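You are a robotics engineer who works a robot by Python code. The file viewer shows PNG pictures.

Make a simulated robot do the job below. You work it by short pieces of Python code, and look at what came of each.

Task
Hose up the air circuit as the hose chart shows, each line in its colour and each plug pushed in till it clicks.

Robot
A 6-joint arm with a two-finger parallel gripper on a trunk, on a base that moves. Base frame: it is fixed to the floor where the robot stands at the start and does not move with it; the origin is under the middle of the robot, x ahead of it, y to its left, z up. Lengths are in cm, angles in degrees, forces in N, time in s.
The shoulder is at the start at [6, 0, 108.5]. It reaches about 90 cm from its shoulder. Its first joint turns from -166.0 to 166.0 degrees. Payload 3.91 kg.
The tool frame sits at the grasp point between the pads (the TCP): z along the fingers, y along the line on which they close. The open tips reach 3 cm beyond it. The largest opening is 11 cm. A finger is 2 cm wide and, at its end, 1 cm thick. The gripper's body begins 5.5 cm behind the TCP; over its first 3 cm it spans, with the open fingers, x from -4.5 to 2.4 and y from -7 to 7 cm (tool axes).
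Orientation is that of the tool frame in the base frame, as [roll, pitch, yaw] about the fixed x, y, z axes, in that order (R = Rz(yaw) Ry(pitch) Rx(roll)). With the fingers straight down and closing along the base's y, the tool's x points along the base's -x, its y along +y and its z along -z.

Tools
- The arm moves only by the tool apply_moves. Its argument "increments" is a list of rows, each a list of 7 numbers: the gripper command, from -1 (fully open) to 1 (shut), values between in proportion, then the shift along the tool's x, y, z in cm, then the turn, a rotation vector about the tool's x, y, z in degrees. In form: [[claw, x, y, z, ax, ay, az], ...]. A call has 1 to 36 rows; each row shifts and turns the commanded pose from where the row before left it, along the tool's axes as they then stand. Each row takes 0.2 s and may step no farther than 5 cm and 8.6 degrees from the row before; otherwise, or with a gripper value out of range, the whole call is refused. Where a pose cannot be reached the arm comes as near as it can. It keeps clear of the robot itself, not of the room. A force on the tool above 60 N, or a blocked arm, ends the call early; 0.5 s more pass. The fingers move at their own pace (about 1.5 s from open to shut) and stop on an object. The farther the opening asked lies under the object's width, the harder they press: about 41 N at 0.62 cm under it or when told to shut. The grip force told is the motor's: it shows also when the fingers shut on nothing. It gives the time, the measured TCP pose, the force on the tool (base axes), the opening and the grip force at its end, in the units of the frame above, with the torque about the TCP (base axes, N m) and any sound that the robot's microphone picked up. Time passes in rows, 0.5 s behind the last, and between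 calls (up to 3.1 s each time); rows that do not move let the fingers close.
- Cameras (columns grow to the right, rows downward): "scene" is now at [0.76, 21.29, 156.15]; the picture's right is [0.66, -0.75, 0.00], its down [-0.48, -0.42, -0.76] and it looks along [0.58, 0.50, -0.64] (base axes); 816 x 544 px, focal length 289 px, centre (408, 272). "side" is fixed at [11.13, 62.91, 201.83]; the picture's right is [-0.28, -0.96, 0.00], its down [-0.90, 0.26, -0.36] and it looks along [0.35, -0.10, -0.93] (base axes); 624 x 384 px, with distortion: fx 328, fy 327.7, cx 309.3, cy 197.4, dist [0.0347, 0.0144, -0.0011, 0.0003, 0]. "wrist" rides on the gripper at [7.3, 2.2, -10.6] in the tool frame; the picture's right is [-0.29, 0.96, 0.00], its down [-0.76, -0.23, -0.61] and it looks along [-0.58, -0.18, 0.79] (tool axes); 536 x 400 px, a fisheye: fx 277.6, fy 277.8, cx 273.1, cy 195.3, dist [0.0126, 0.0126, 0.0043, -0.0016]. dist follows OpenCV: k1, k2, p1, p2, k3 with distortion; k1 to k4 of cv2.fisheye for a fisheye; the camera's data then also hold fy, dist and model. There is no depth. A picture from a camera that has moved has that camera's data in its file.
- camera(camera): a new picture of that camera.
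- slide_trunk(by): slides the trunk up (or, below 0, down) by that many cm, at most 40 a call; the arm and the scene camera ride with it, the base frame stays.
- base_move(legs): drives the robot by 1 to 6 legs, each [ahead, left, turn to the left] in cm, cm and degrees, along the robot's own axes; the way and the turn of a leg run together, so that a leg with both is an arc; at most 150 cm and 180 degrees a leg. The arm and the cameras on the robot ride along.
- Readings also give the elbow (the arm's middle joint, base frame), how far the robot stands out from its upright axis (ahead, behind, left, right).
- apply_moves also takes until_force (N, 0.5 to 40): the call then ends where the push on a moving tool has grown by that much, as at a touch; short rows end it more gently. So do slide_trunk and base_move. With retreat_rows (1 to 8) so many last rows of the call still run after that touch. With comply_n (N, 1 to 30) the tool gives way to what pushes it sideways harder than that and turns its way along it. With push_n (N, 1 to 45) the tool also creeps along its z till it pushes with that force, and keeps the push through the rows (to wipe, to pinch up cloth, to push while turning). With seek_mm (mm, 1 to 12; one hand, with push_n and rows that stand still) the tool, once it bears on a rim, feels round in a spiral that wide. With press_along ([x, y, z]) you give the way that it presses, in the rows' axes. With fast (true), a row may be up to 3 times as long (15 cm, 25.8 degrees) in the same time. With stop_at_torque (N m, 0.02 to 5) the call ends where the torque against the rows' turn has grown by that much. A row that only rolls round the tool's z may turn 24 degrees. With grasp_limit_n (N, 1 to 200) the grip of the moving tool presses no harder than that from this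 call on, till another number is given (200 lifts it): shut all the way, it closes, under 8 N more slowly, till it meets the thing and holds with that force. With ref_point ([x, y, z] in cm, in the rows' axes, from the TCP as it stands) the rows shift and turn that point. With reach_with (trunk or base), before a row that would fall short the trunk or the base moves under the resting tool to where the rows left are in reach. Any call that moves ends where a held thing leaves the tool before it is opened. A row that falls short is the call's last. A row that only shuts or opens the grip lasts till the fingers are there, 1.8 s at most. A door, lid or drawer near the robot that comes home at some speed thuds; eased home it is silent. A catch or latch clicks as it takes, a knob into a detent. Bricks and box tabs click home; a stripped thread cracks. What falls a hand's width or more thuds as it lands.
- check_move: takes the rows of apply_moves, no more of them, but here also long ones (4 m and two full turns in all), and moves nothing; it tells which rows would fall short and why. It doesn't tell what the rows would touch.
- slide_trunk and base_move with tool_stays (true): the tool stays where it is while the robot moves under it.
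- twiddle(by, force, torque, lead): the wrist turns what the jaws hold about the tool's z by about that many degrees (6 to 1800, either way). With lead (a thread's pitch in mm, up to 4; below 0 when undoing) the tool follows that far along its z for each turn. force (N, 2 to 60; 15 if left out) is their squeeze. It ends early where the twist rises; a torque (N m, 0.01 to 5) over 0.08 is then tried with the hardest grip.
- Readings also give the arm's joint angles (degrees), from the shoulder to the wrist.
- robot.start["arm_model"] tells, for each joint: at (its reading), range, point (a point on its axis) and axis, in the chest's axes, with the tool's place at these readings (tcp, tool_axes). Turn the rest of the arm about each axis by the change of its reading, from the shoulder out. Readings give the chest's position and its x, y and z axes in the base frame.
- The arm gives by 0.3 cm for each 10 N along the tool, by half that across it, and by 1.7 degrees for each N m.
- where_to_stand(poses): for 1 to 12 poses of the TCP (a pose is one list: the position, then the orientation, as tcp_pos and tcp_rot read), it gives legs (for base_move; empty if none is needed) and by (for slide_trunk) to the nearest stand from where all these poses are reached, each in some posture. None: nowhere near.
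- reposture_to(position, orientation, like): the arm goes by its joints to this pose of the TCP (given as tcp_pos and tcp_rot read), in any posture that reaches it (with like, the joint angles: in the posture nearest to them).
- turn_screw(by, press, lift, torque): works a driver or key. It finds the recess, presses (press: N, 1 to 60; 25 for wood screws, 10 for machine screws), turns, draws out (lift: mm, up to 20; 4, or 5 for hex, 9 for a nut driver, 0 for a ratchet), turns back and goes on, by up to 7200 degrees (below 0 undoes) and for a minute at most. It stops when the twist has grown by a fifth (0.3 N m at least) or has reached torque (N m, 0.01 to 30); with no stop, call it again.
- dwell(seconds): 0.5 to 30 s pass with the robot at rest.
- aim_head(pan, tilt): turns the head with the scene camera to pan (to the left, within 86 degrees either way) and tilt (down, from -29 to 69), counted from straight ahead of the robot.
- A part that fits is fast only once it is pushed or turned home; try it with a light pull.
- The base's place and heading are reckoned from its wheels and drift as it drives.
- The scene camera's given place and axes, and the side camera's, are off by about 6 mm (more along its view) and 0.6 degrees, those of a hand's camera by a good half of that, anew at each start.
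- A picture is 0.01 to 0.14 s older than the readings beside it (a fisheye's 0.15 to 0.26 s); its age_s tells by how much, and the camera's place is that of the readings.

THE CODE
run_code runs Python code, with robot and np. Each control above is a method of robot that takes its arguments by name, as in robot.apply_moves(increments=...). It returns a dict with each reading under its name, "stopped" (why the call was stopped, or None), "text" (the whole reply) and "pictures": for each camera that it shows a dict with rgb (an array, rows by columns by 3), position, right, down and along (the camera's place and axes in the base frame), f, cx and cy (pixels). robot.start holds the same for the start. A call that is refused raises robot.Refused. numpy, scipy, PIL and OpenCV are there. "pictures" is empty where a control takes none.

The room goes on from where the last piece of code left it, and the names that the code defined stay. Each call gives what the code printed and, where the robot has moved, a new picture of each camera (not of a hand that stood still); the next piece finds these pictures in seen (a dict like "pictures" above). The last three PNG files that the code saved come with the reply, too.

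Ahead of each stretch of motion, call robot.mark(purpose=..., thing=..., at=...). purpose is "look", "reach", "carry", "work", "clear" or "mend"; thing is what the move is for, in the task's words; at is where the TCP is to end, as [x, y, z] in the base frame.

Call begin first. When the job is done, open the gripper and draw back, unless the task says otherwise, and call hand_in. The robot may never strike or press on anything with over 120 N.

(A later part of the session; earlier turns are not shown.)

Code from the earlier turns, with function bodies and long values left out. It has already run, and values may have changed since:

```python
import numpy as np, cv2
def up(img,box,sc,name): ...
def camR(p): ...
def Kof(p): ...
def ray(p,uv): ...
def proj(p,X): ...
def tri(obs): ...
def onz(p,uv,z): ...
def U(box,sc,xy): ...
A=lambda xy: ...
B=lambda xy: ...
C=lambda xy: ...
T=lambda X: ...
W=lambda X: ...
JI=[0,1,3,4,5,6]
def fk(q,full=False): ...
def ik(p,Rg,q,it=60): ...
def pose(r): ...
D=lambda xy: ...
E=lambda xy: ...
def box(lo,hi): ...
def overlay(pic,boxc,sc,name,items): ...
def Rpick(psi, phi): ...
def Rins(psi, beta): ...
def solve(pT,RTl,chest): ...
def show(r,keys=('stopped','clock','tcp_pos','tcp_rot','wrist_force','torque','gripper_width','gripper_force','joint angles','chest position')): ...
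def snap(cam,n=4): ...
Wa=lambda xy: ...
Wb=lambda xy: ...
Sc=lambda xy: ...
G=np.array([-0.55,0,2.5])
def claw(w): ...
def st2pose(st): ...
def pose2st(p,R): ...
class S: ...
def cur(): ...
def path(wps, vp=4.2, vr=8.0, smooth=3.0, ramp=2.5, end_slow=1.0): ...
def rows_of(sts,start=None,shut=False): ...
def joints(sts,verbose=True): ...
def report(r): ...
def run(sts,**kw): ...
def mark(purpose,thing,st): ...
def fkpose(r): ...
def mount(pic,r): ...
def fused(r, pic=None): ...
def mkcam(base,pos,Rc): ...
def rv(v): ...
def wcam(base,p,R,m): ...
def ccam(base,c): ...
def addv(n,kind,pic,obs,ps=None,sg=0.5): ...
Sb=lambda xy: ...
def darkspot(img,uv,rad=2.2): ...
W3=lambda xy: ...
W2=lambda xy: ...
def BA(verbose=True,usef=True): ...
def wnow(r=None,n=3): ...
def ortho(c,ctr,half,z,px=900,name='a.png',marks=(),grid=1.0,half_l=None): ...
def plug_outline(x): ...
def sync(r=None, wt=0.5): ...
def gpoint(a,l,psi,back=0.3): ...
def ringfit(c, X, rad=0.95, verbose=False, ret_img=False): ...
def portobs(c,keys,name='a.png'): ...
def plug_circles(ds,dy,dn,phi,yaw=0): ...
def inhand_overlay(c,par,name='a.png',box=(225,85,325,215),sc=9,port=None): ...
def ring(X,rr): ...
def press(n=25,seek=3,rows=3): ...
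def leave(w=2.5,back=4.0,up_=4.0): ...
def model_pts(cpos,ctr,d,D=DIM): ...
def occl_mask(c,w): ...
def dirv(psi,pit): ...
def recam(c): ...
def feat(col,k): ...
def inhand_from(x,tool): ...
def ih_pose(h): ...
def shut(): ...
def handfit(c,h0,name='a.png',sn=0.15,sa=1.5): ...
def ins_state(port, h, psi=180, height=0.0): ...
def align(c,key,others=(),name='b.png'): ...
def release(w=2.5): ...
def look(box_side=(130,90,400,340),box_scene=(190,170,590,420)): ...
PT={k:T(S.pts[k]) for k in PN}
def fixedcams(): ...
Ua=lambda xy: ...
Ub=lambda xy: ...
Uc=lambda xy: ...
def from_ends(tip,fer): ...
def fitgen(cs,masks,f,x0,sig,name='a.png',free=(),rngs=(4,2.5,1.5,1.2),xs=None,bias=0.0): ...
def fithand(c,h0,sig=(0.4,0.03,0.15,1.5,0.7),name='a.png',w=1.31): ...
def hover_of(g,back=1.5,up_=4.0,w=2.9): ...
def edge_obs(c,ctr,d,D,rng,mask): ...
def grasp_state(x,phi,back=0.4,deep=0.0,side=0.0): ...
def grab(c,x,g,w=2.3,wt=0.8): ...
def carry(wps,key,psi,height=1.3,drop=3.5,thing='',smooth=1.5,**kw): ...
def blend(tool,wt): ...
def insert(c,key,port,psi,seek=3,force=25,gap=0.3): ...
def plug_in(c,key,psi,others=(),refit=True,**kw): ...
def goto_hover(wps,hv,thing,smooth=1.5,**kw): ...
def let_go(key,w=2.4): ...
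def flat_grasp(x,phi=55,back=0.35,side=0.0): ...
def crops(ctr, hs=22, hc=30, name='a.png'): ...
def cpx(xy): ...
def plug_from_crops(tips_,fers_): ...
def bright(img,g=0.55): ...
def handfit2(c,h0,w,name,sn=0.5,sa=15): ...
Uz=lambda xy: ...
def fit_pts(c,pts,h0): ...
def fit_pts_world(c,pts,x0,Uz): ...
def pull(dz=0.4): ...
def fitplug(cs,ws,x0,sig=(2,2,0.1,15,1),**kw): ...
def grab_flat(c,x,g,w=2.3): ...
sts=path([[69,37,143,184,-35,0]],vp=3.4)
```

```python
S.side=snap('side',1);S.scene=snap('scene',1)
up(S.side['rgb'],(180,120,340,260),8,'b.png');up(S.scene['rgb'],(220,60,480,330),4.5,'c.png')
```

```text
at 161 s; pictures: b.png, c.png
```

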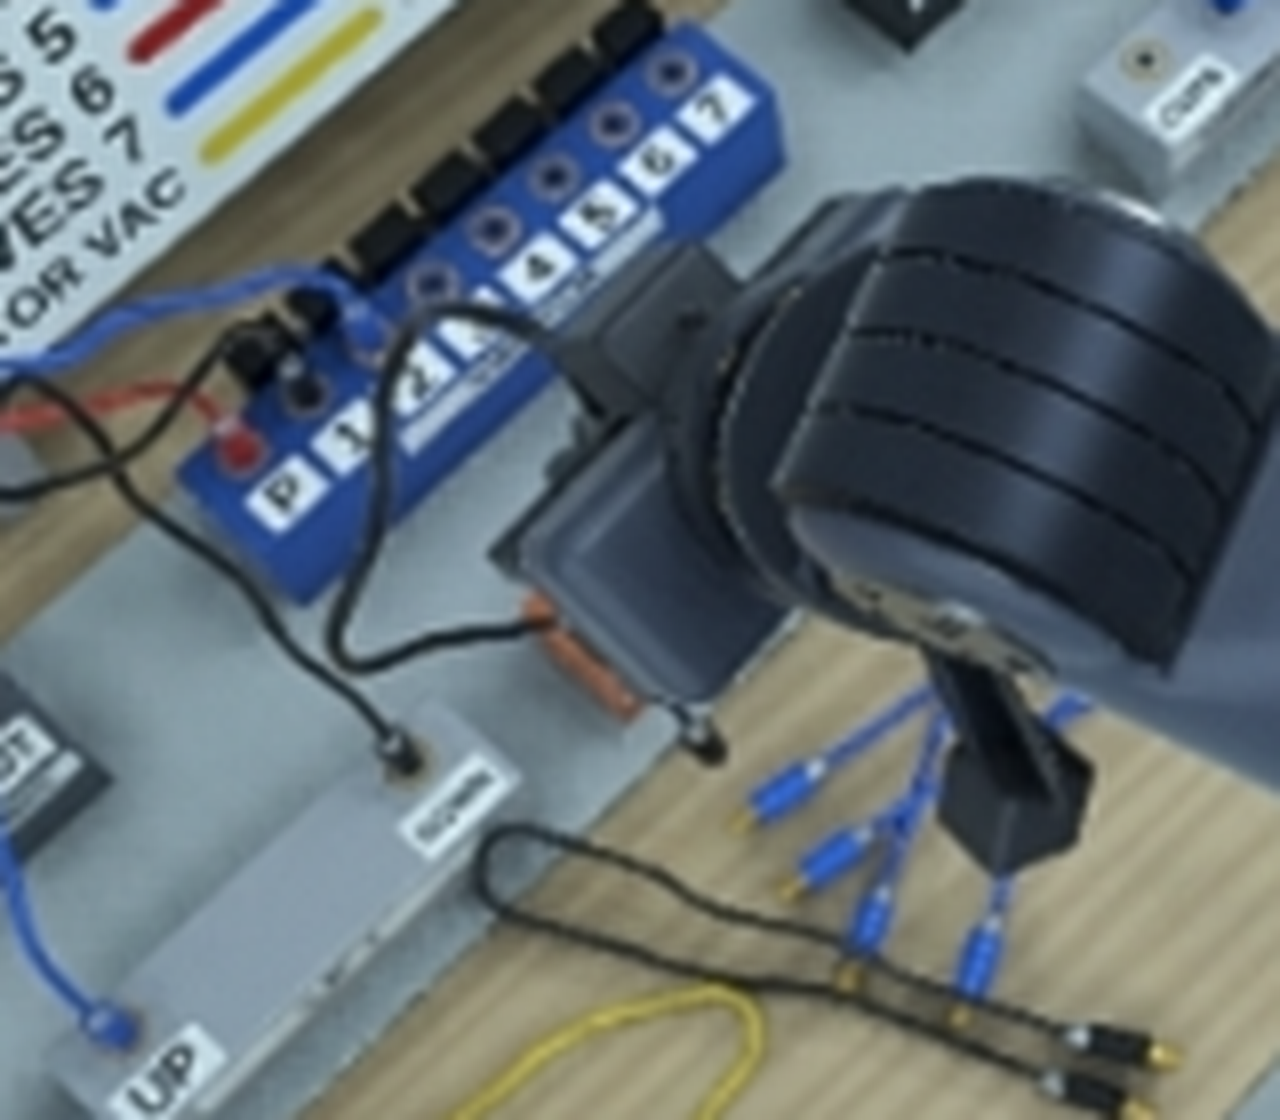

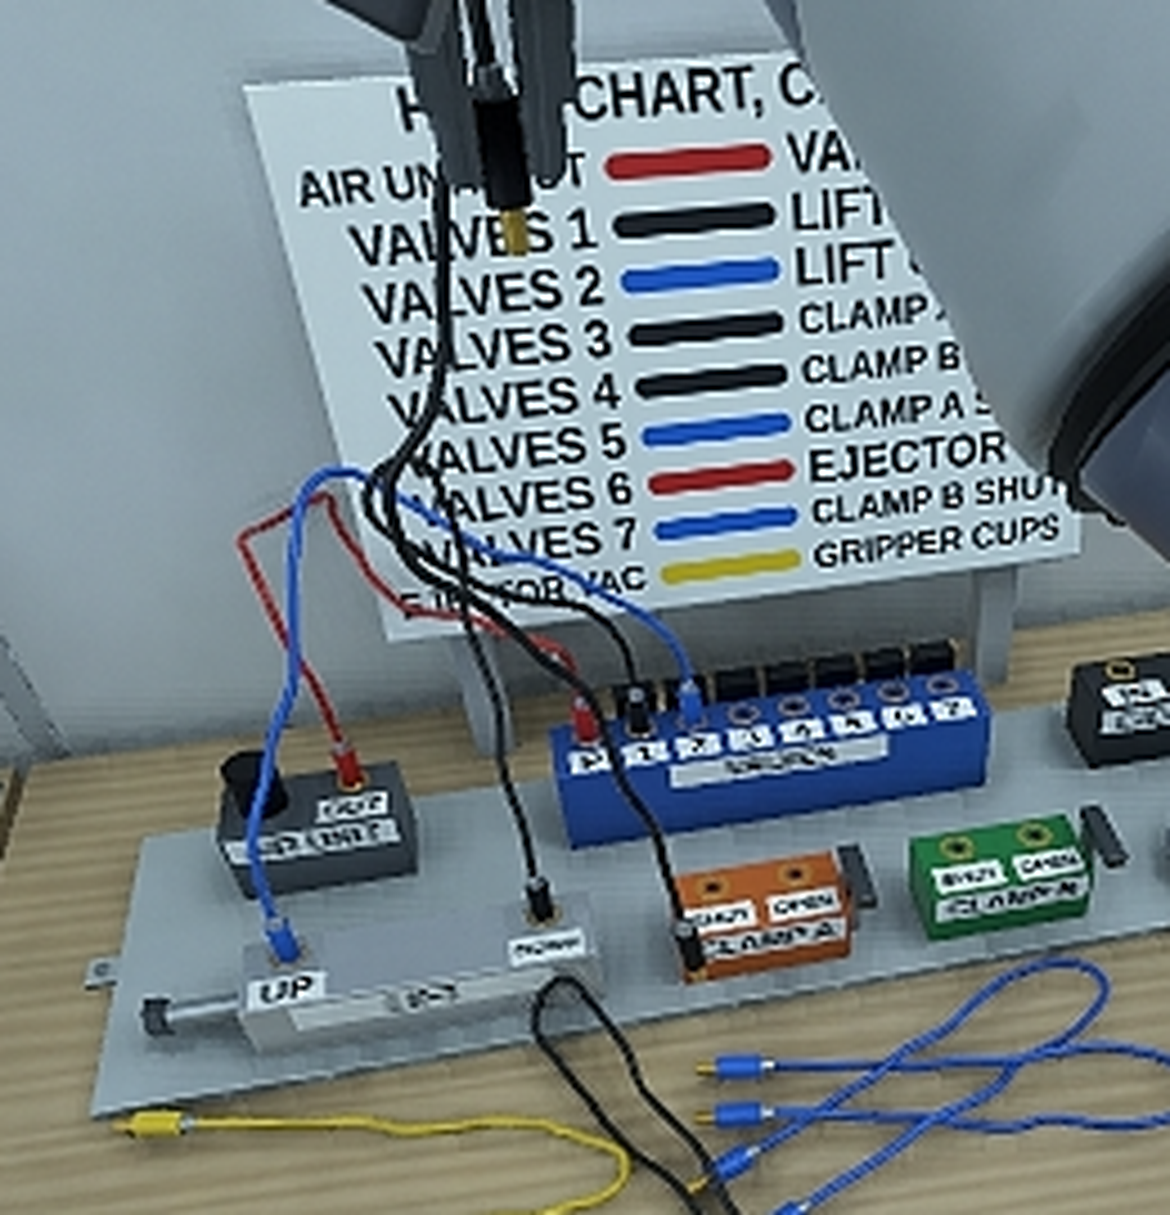

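```python
sd,sc=fixedcams()
X,e=tri([(sd,(268.1-.5,213.1-.5)),(sc,(373.3-.5,271.1-.5))]);print(T(X),e)
X,e=tri([(sd,(180+345/8,120+655/8)),(sc,(220+385/4.5,60+500/4.5))]);print('kink',T(X),e)
S.side=snap('side');S.scene=snap('scene');sd,sc=fixedcams()
ortho(sc,(75,25),28,88.8,1500,'a.png',grid=5,half_l=55)
up(S.scene['rgb'],(0,0,816,544),1.8,'c.png')
```

```text
[75.85402863 33.96398168 99.55063646] [0.10418280140070008, 0.10418280140068696]
kink [ 76.27792639  43.54862357 128.34718342] [0.008652277718218348, 0.008652277718213943]
at 165 s; pictures: a.png, c.png
```

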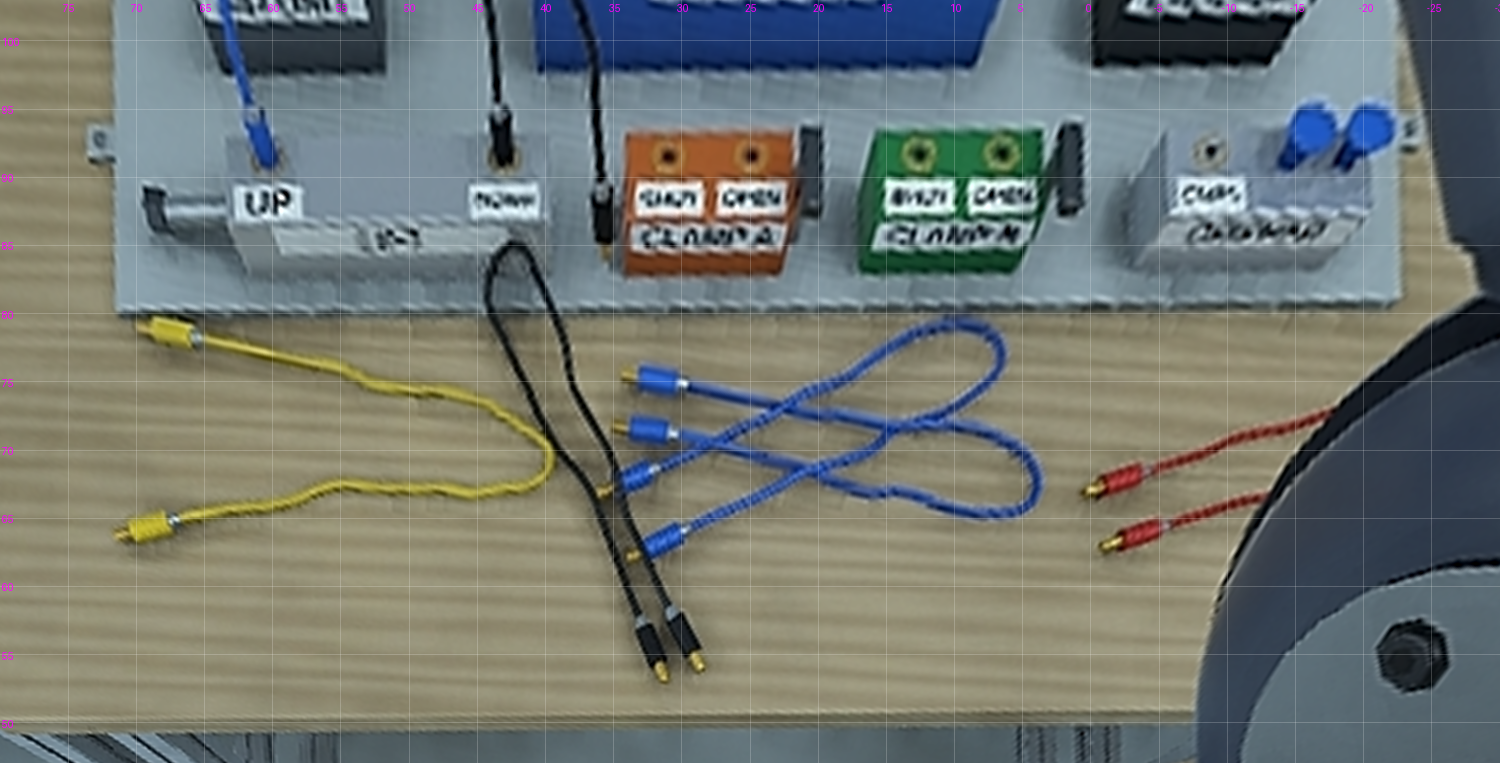

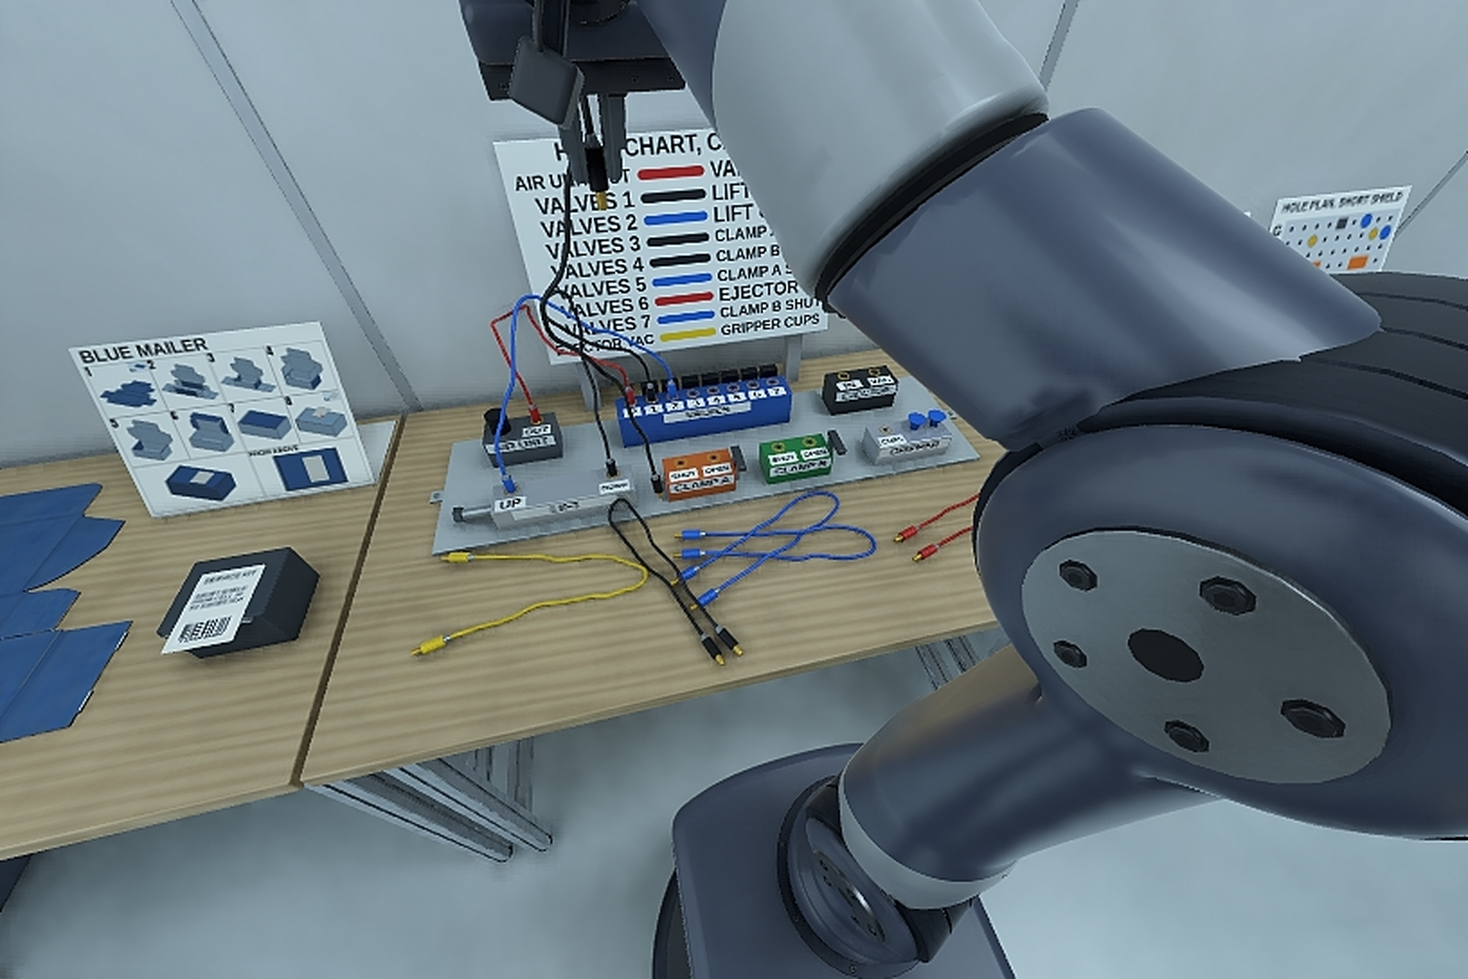

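```python
print(S.last['joint angles'],JI,S.last['chest position'])
for key in ['AO','3']:
    for psi in [150,160,170,180,190,200,215]:
        hv=ins_state(PT[key],S.h,psi,1.3)
        sts=path([[53,19,133,180,-35,0],[62,20,116,(psi+180)/2,-35,0],[hv[0],hv[1],hv[2]+3,hv[3],hv[4],0],hv+[0]],smooth=3)
        print(key,psi,end=' ');joints(sts)
print(G)
```

```text
[-24.6, 5.3, 0.0, 50.2, -12.3, 91.3, 18.3] [0, 1, 3, 4, 5, 6] [7.45, 30.87, 108.47]
AO 150 n 20 qend [-11.  41.  84. -42.  36.  73.] min [-25. -27.  50. -42.  36. -10.] max [ 13.  41. 113.   6.  91.  73.] maxstep [10.  8.  8.  5.  8.  9.] err 0.01
AO 160 n 20 qend [ -8.  39.  87. -38.  28.  60.] min [-25. -27.  50. -38.  28. -10.] max [ 13.  39. 113.   7.  91.  60.] maxstep [11.  8.  8.  6.  8.  9.] err 0.01
AO 170 n 20 qend [ -6.  38.  89. -28.  22.  40.] min [-25. -27.  50. -28.  22. -11.] max [ 14.  38. 114.   7.  91.  40.] maxstep [11.  7.  8.  6.  8. 10.] err 0.01
AO 180 n 20 qend [-3. 37. 90. -8. 18. 11.] min [-25. -27.  50. -12.  18. -13.] max [ 15.  37. 114.   8.  91.  18.] maxstep [12.  7.  8.  6.  8. 10.] err 0.01
AO 190 n 20 qend [  0.  37.  90.  16.  19. -22.] min [-25. -27.  50. -12.  19. -22.] max [ 16.  37. 113.  16.  91.  18.] maxstep [12.  7.  8.  7.  8. 11.] err 0.01
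AO 200 n 20 qend [  3.  38.  88.  32.  24. -48.] min [-25. -27.  50. -12.  24. -48.] max [ 17.  38. 113.  32.  91.  18.] maxstep [12.  7.  8.  7.  8. 11.] err 0.01
AO 215 n 20 qend [  7.  40.  84.  42.  34. -71.] min [-25. -27.  50. -12.  34. -71.] max [ 20.  40. 112.  42.  91.  18.] maxstep [13.  7.  8.  8.  7. 12.] err 0.01
3 150 n 23 qend [ -9.  60.  42. -28.  53.  52.] min [-25. -27.  42. -28.  40. -10.] max [ 13.  60. 112.   6.  91.  52.] maxstep [11.  8. 11.  5.  8.  9.] err 0.01
3 160 n 23 qend [ -7.  58.  47. -23.  46.  40.] min [-25. -27.  47. -23.  37. -10.] max [ 13.  58. 113.   7.  91.  40.] maxstep [11.  8. 10.  6.  8.  9.] err 0.01
3 170 n 23 qend [ -5.  56.  50. -14.  41.  24.] min [-25. -27.  50. -14.  34. -11.] max [ 14.  56. 113.   7.  91.  24.] maxstep [11.  7.  9.  6.  8. 10.] err 0.01
3 180 n 23 qend [-3. 56. 51. -4. 38.  6.] min [-25. -27.  50. -12.  33. -13.] max [ 15.  56. 112.   8.  91.  18.] maxstep [12.  7.  9.  6.  8. 10.] err 0.01
3 190 n 23 qend [ -0.  56.  51.   8.  39. -13.] min [-25. -27.  50. -12.  33. -19.] max [ 16.  56. 112.  11.  91.  18.] maxstep [12.  7.  9.  7.  8. 11.] err 0.01
3 200 n 23 qend [  2.  57.  49.  18.  42. -30.] min [-25. -27.  49. -12.  36. -31.] max [ 17.  57. 112.  19.  91.  18.] maxstep [12.  7.  9.  7.  8. 11.] err 0.01
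3 215 n 23 qend [  5.  60.  43.  27.  52. -51.] min [-25. -27.  43. -12.  42. -51.] max [ 20.  60. 111.  29.  91.  18.] maxstep [13.  7. 10.  8.  7. 12.] err 0.01
[-0.55  0.    2.5 ]
at 165 s; pictures: none, as the robot has not moved
```

```python
hv=ins_state(PT['3'],S.h,195,1.3)
wps=[[57.5,23.5,139,184,-35],[55.5,21.5,131,186,-35],[62,22,119,190,-35],[84,23,110,195,-35]]
r=carry(wps,'3',195,drop=3,thing='black hose plug',smooth=2.0,vp=3.4)
c=look()
```

```text
n 27 qend [  1.  56.  50.  13.  40. -22.] min [-25. -25.  50. -12.  37. -30.] max [ 11.  56. 109.  18.  91.  18.] maxstep [7. 6. 7. 4. 6. 6.] err 0.01
t 171.1 stop None | meas [101.66  26.52 100.69 194.89 -35.6 ] d [-0.07 -0.18  0.   -0.11 -0.17] | F [ 0.8 -0.4 -0.4] Tq [-0.03  0.02  0.  ] w 1.33 41.1 | q [1.1, 55.5, 0.0, 50.9, 13.5, 39.7, -22.4] chest z 108.5
   + joints allow a turn about the tool's z of [190.0, -150.0]
at 171 s; pictures: scene, wrist, side, a.png, b.png, c.png
```

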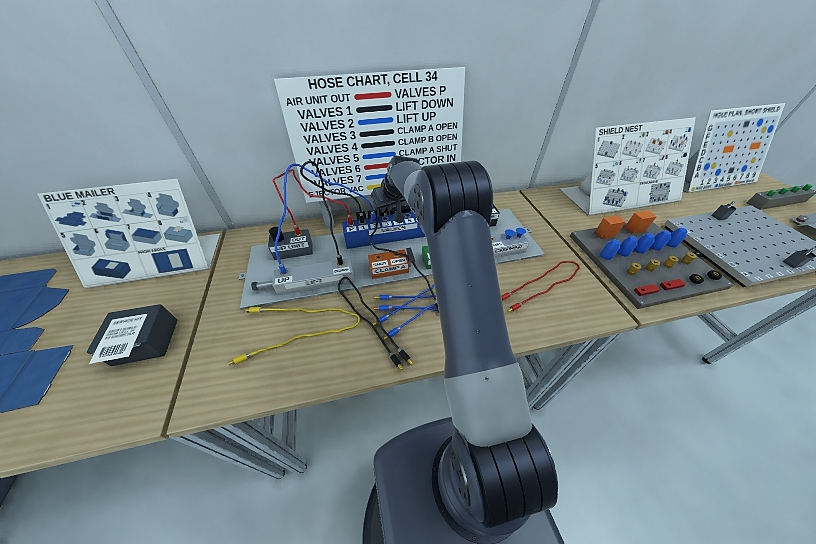

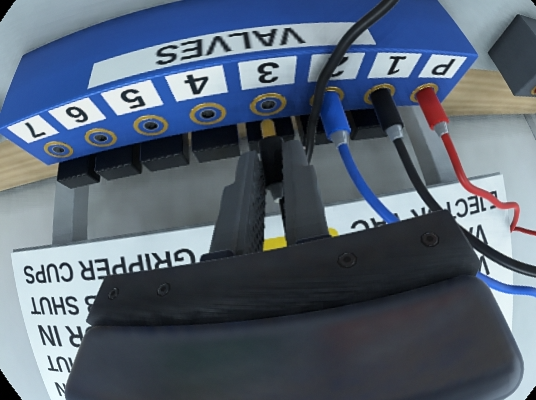

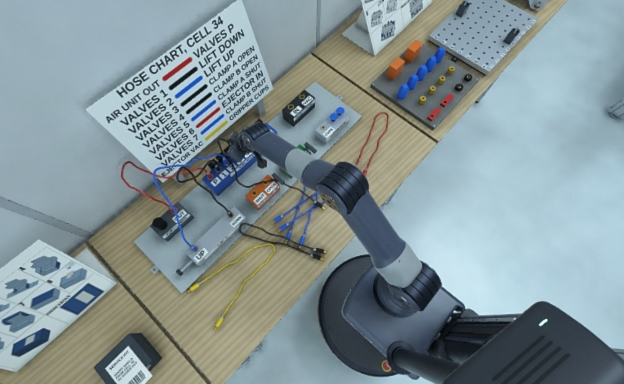

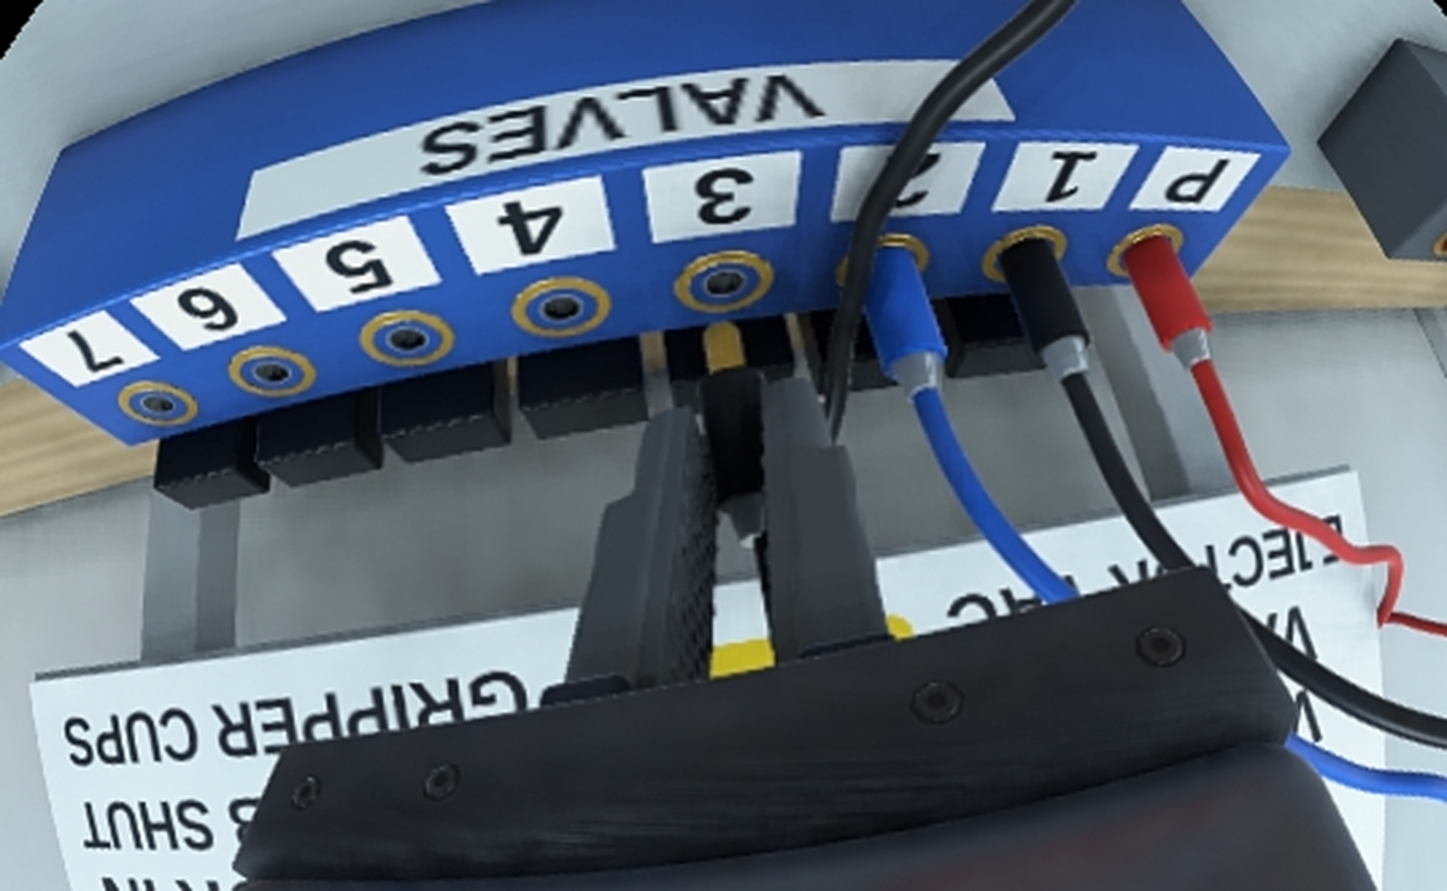

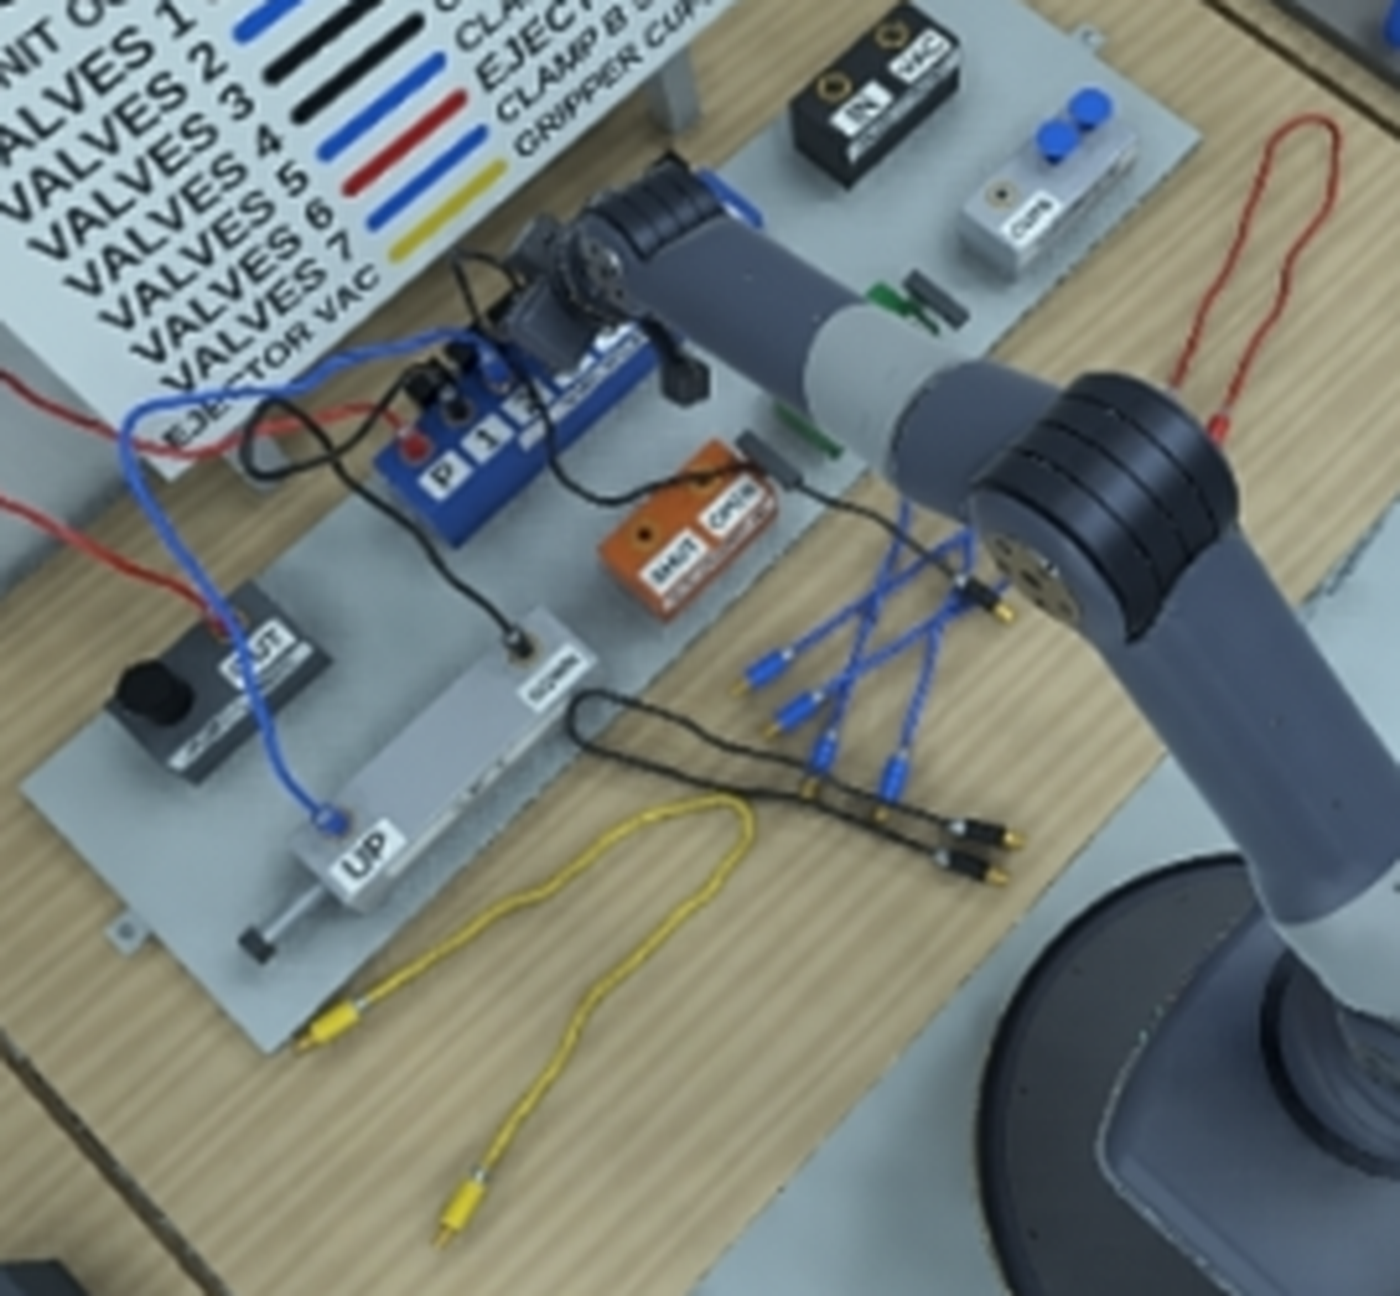

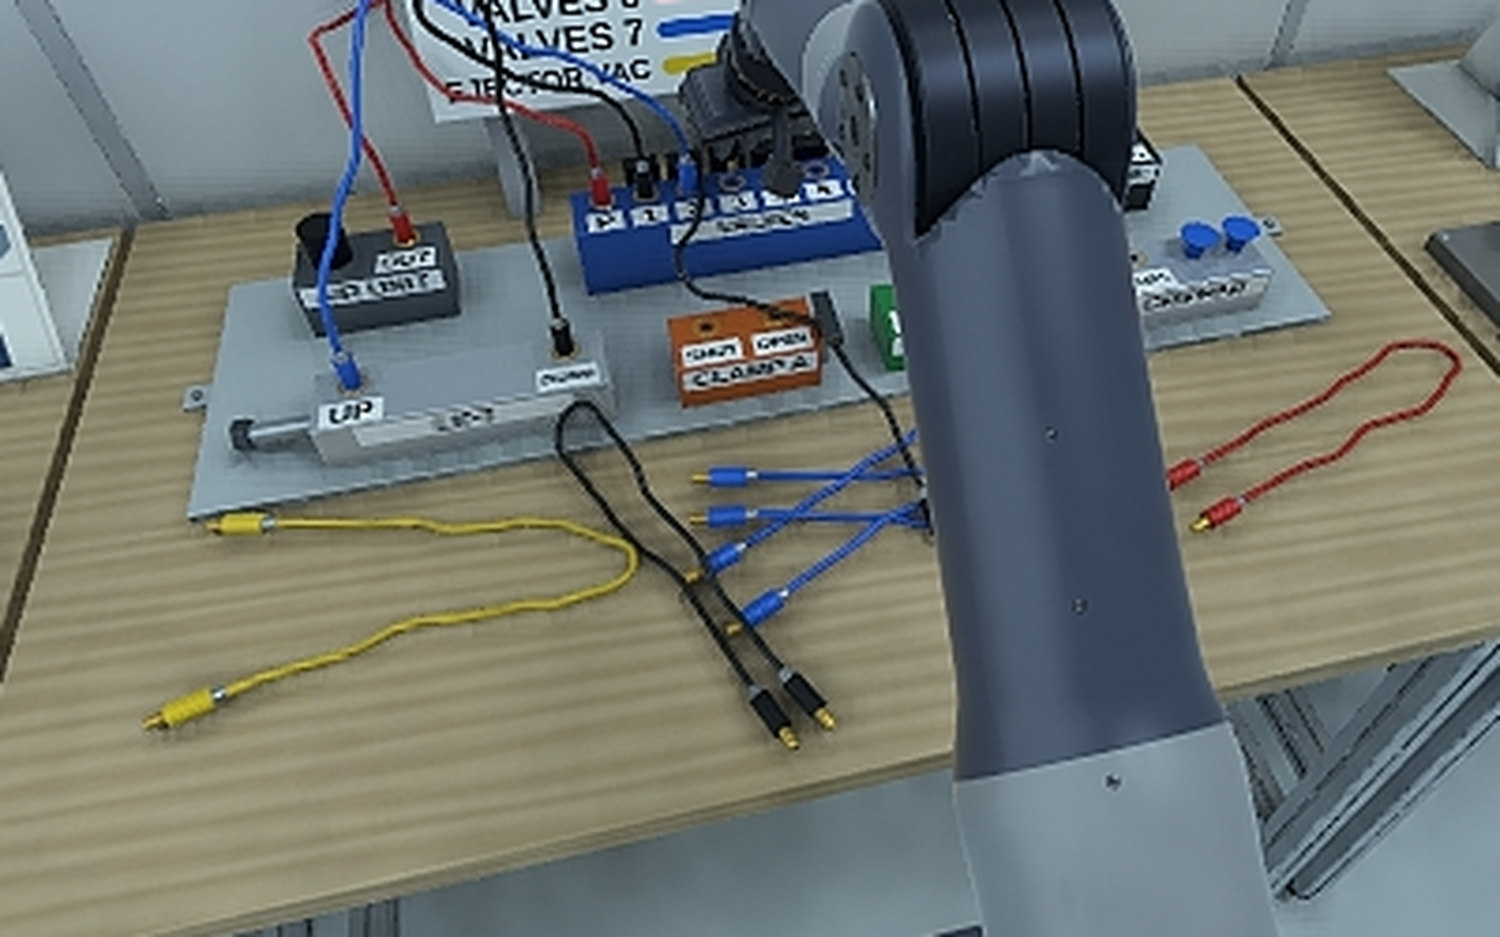

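```python
ok=plug_in(c,'3',195,others=('4','5'),force=20);print(ok,S.h.round(2))
c=look()
```

```text
fit [ 0.418 -0.009  0.139 54.061  0.248 -0.002] +- [0.027 0.011 0.05  0.491 0.224 0.092] pts [34]
3 [267.9 104.1] [0.1 0.2] 59.5 1.05
4 [208.5 113.8] [0.14 0.22] 60.0 0.99
5 [150.9 125.4] [0.14 0.14] 60.0 0.99
port shift [0.05 0.19 0.04]
corr [ 0.07  0.24 -0.93  0.05 -0.42]
t 171.9 stop None | meas [101.97  26.7   99.97 195.01 -35.9 ] d [ 0.2  -0.11  0.2   0.01  0.04] | F [-1.1 -0.1  1.2] Tq [-0.02  0.04 -0.01] w 1.33 41.1 | q [0.8, 56.4, 0.0, 51.0, 13.5, 38.2, -22.4] chest z 108.5
   + joints allow a turn about the tool's z of [190.0, -150.0]
t 178.0 stop stopped in row 3: it sank and bears again, or is held from two sides; the commanded pose is now the measured one | meas [101.51  26.71  98.02 194.6  -38.1 ] d [-0.25 -0.11 -1.74 -0.4  -2.16] | F [-1.9 -0.   2.5] Tq [-0.01  0.06  0.  ] w 1.33 40.3 | q [0.9, 56.4, 0.0, 55.4, 15.9, 31.8, -25.1] chest z 108.48
   + mean force [-0.74, -0.38, 7.4]
   + joints allow a turn about the tool's z of [190.0, -140.0]
   + the tool went since the first touch [-0.28, -0.35, -1.43]
   + heard snap
   + stopped in row 3 it sank and bears again, or is held from two sides; the commanded pose is now the measured one
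depth 1.44 lateral [-0.25 -0.11] heard snap
t 178.6 stop None | meas [101.53  26.69  98.02 194.69 -37.8 ] d [ 0.02 -0.01 -0.4   0.09  0.3 ] | F [-1.7 -1.6 -4.8] Tq [-0.08  0.19 -0.05] w 1.33 41.5 | q [1.1, 56.5, 0.0, 55.1, 16.5, 32.5, -25.3] chest z 108.49
   + joints allow a turn about the tool's z of [200.0, -140.0]
PULL rose -0.0 Fz -4.8
True [ 0.42 -0.01  0.14 54.06  0.25]
at 179 s; pictures: scene, wrist, side, a.png, b.png, c.png
```

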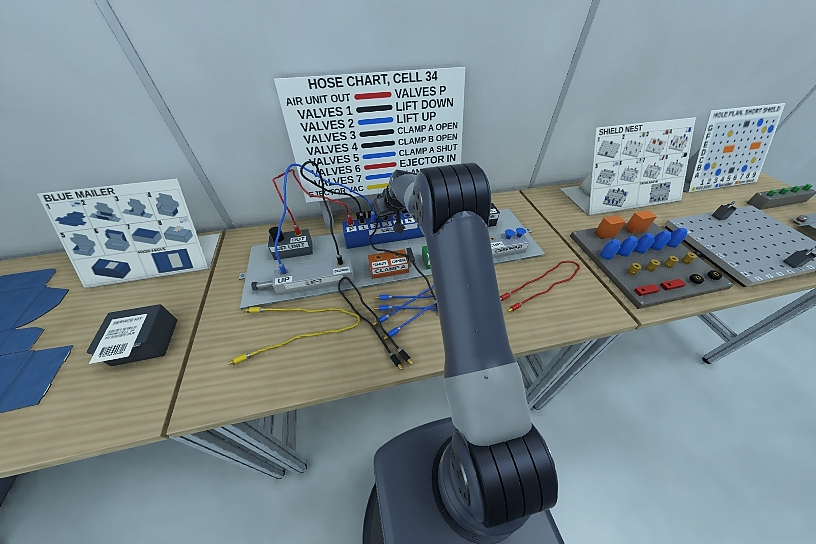

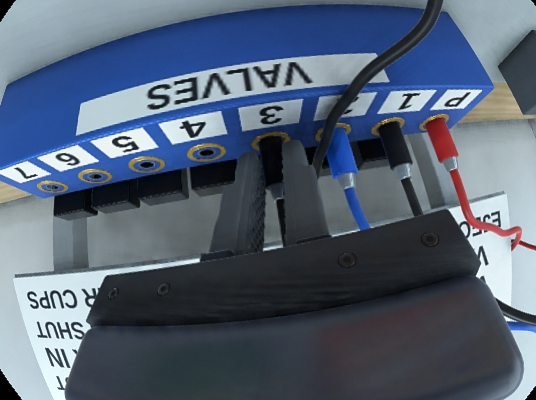

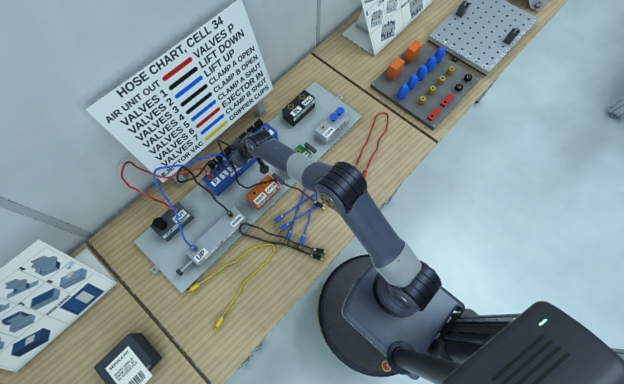

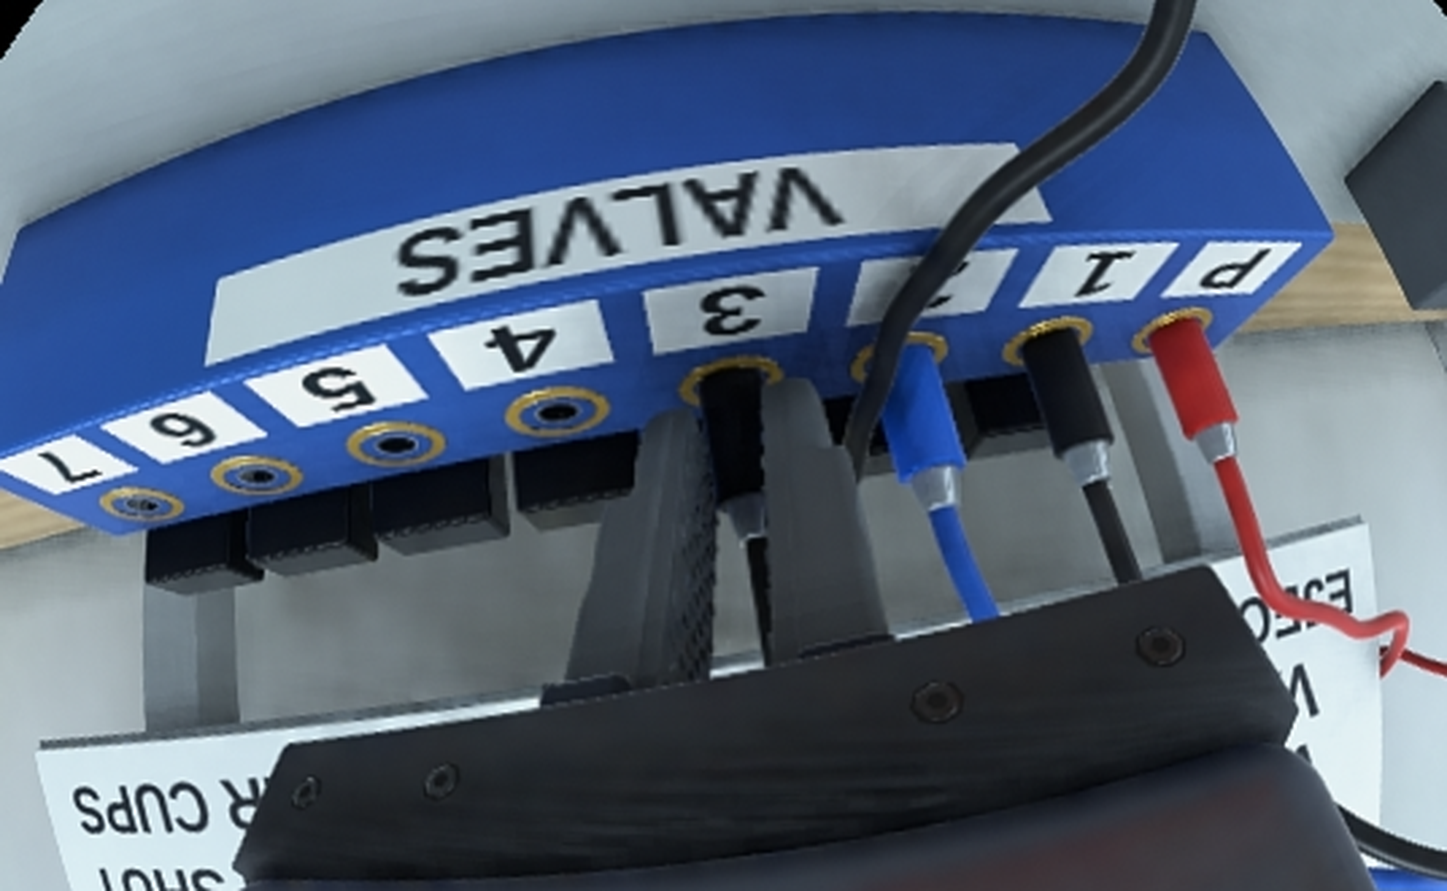

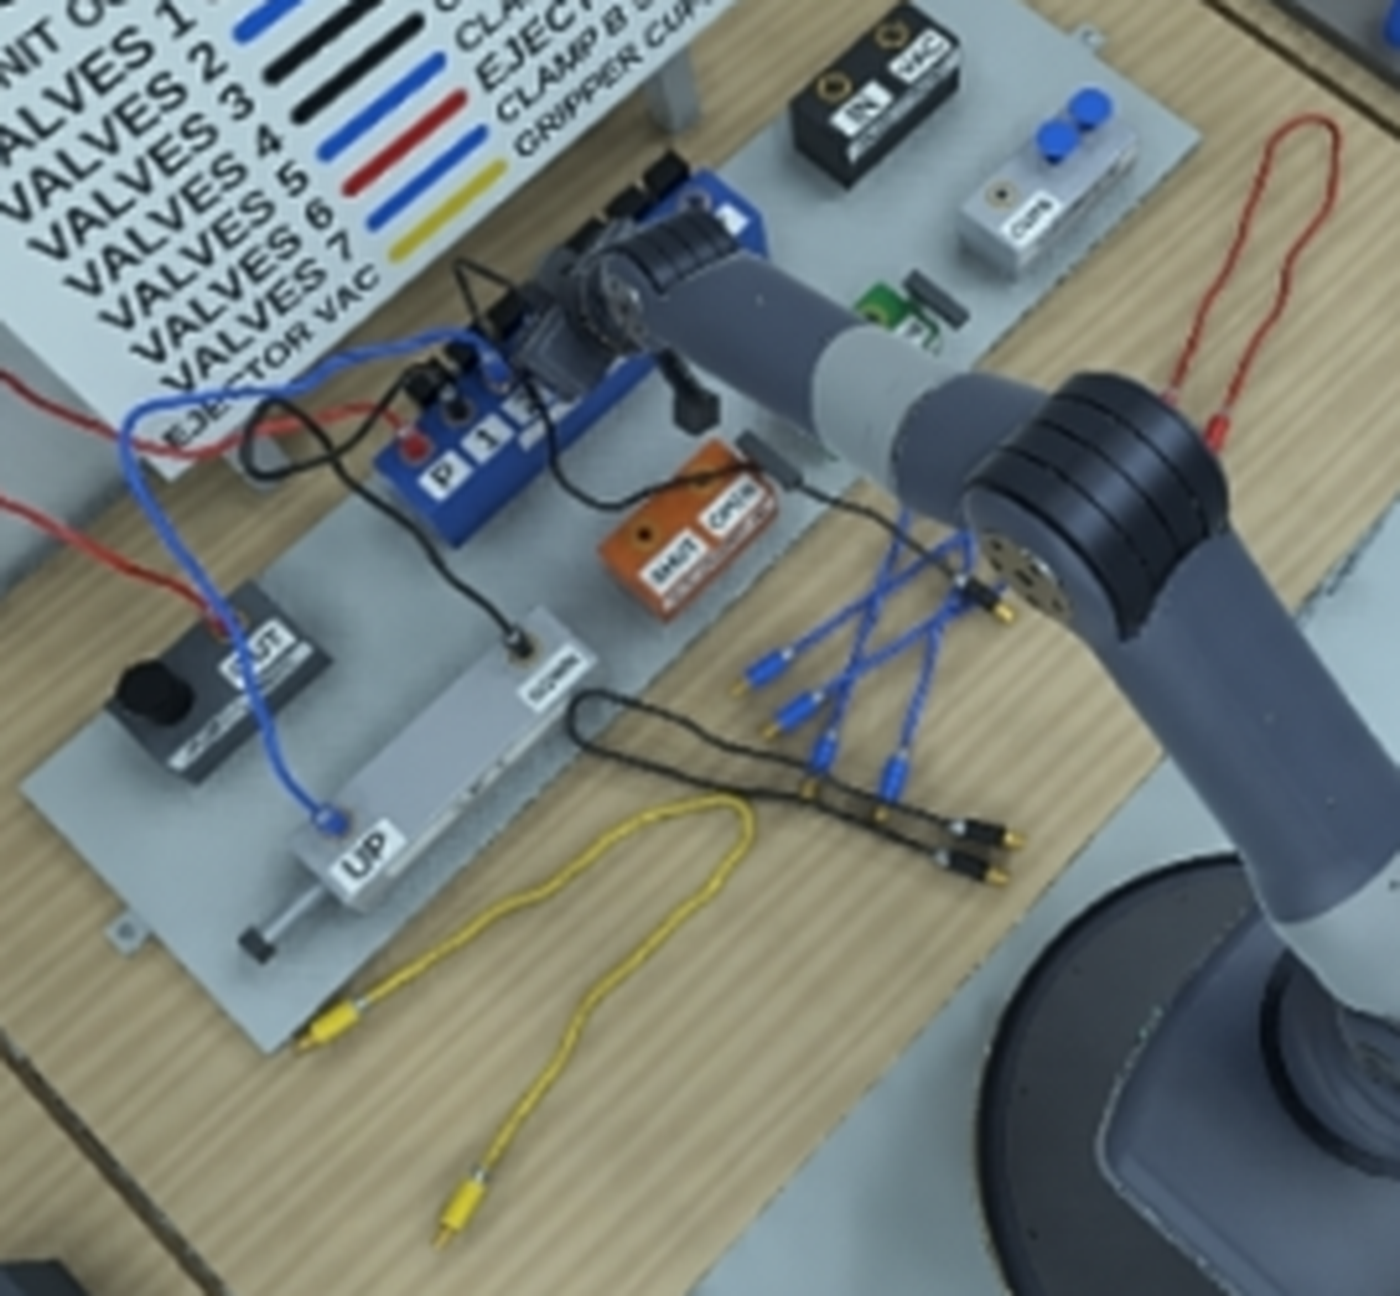

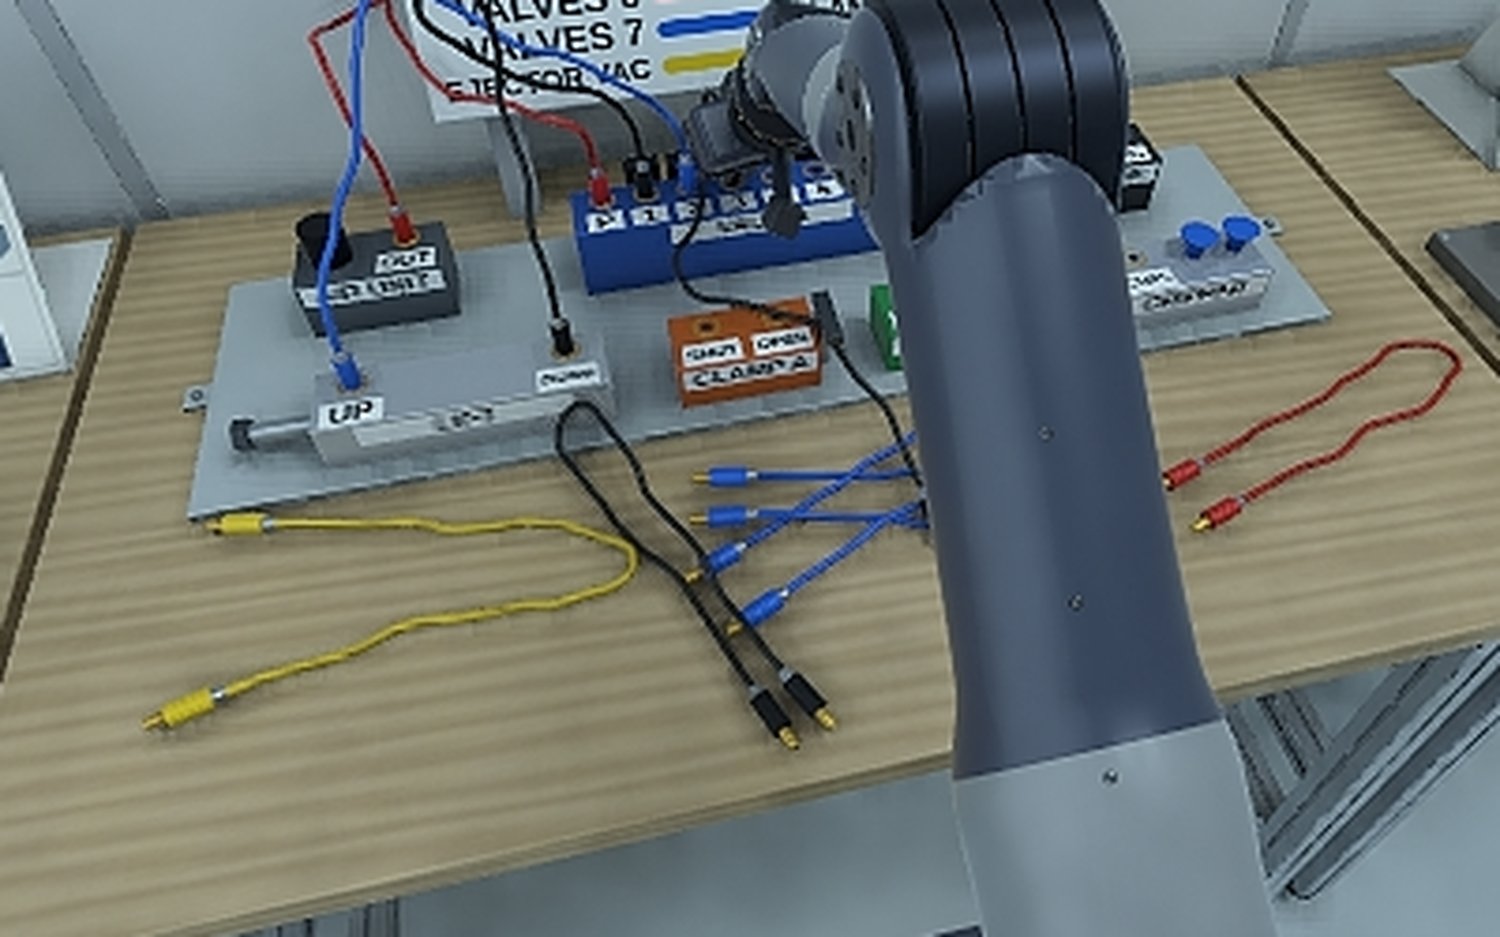

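```python
sd,sc=fixedcams()
k=1400/270
tip=(130+1012/k-.5,90+617/k-.5);fer=(130+958/k-.5,90+578/k-.5)
for z in (88.4,88.8,89.3):print('tip',z,T(onz(sd,tip,z)).round(2))
for z in (88.8,89.5,90.5,91.5):print('fer',z,T(onz(sd,fer,z)).round(2))
crops([68,16,89],hs=18,hc=24)
```

```text
tip 88.4 [65.27 17.1  88.4 ]
tip 88.8 [65.19 17.21 88.8 ]
tip 89.3 [65.09 17.35 89.3 ]
fer 88.8 [69.95 17.66 88.8 ]
fer 89.5 [69.79 17.85 89.5 ]
fer 90.5 [69.55 18.13 90.5 ]
fer 91.5 [69.31 18.4  91.5 ]
at 179 s; pictures: a.png
```

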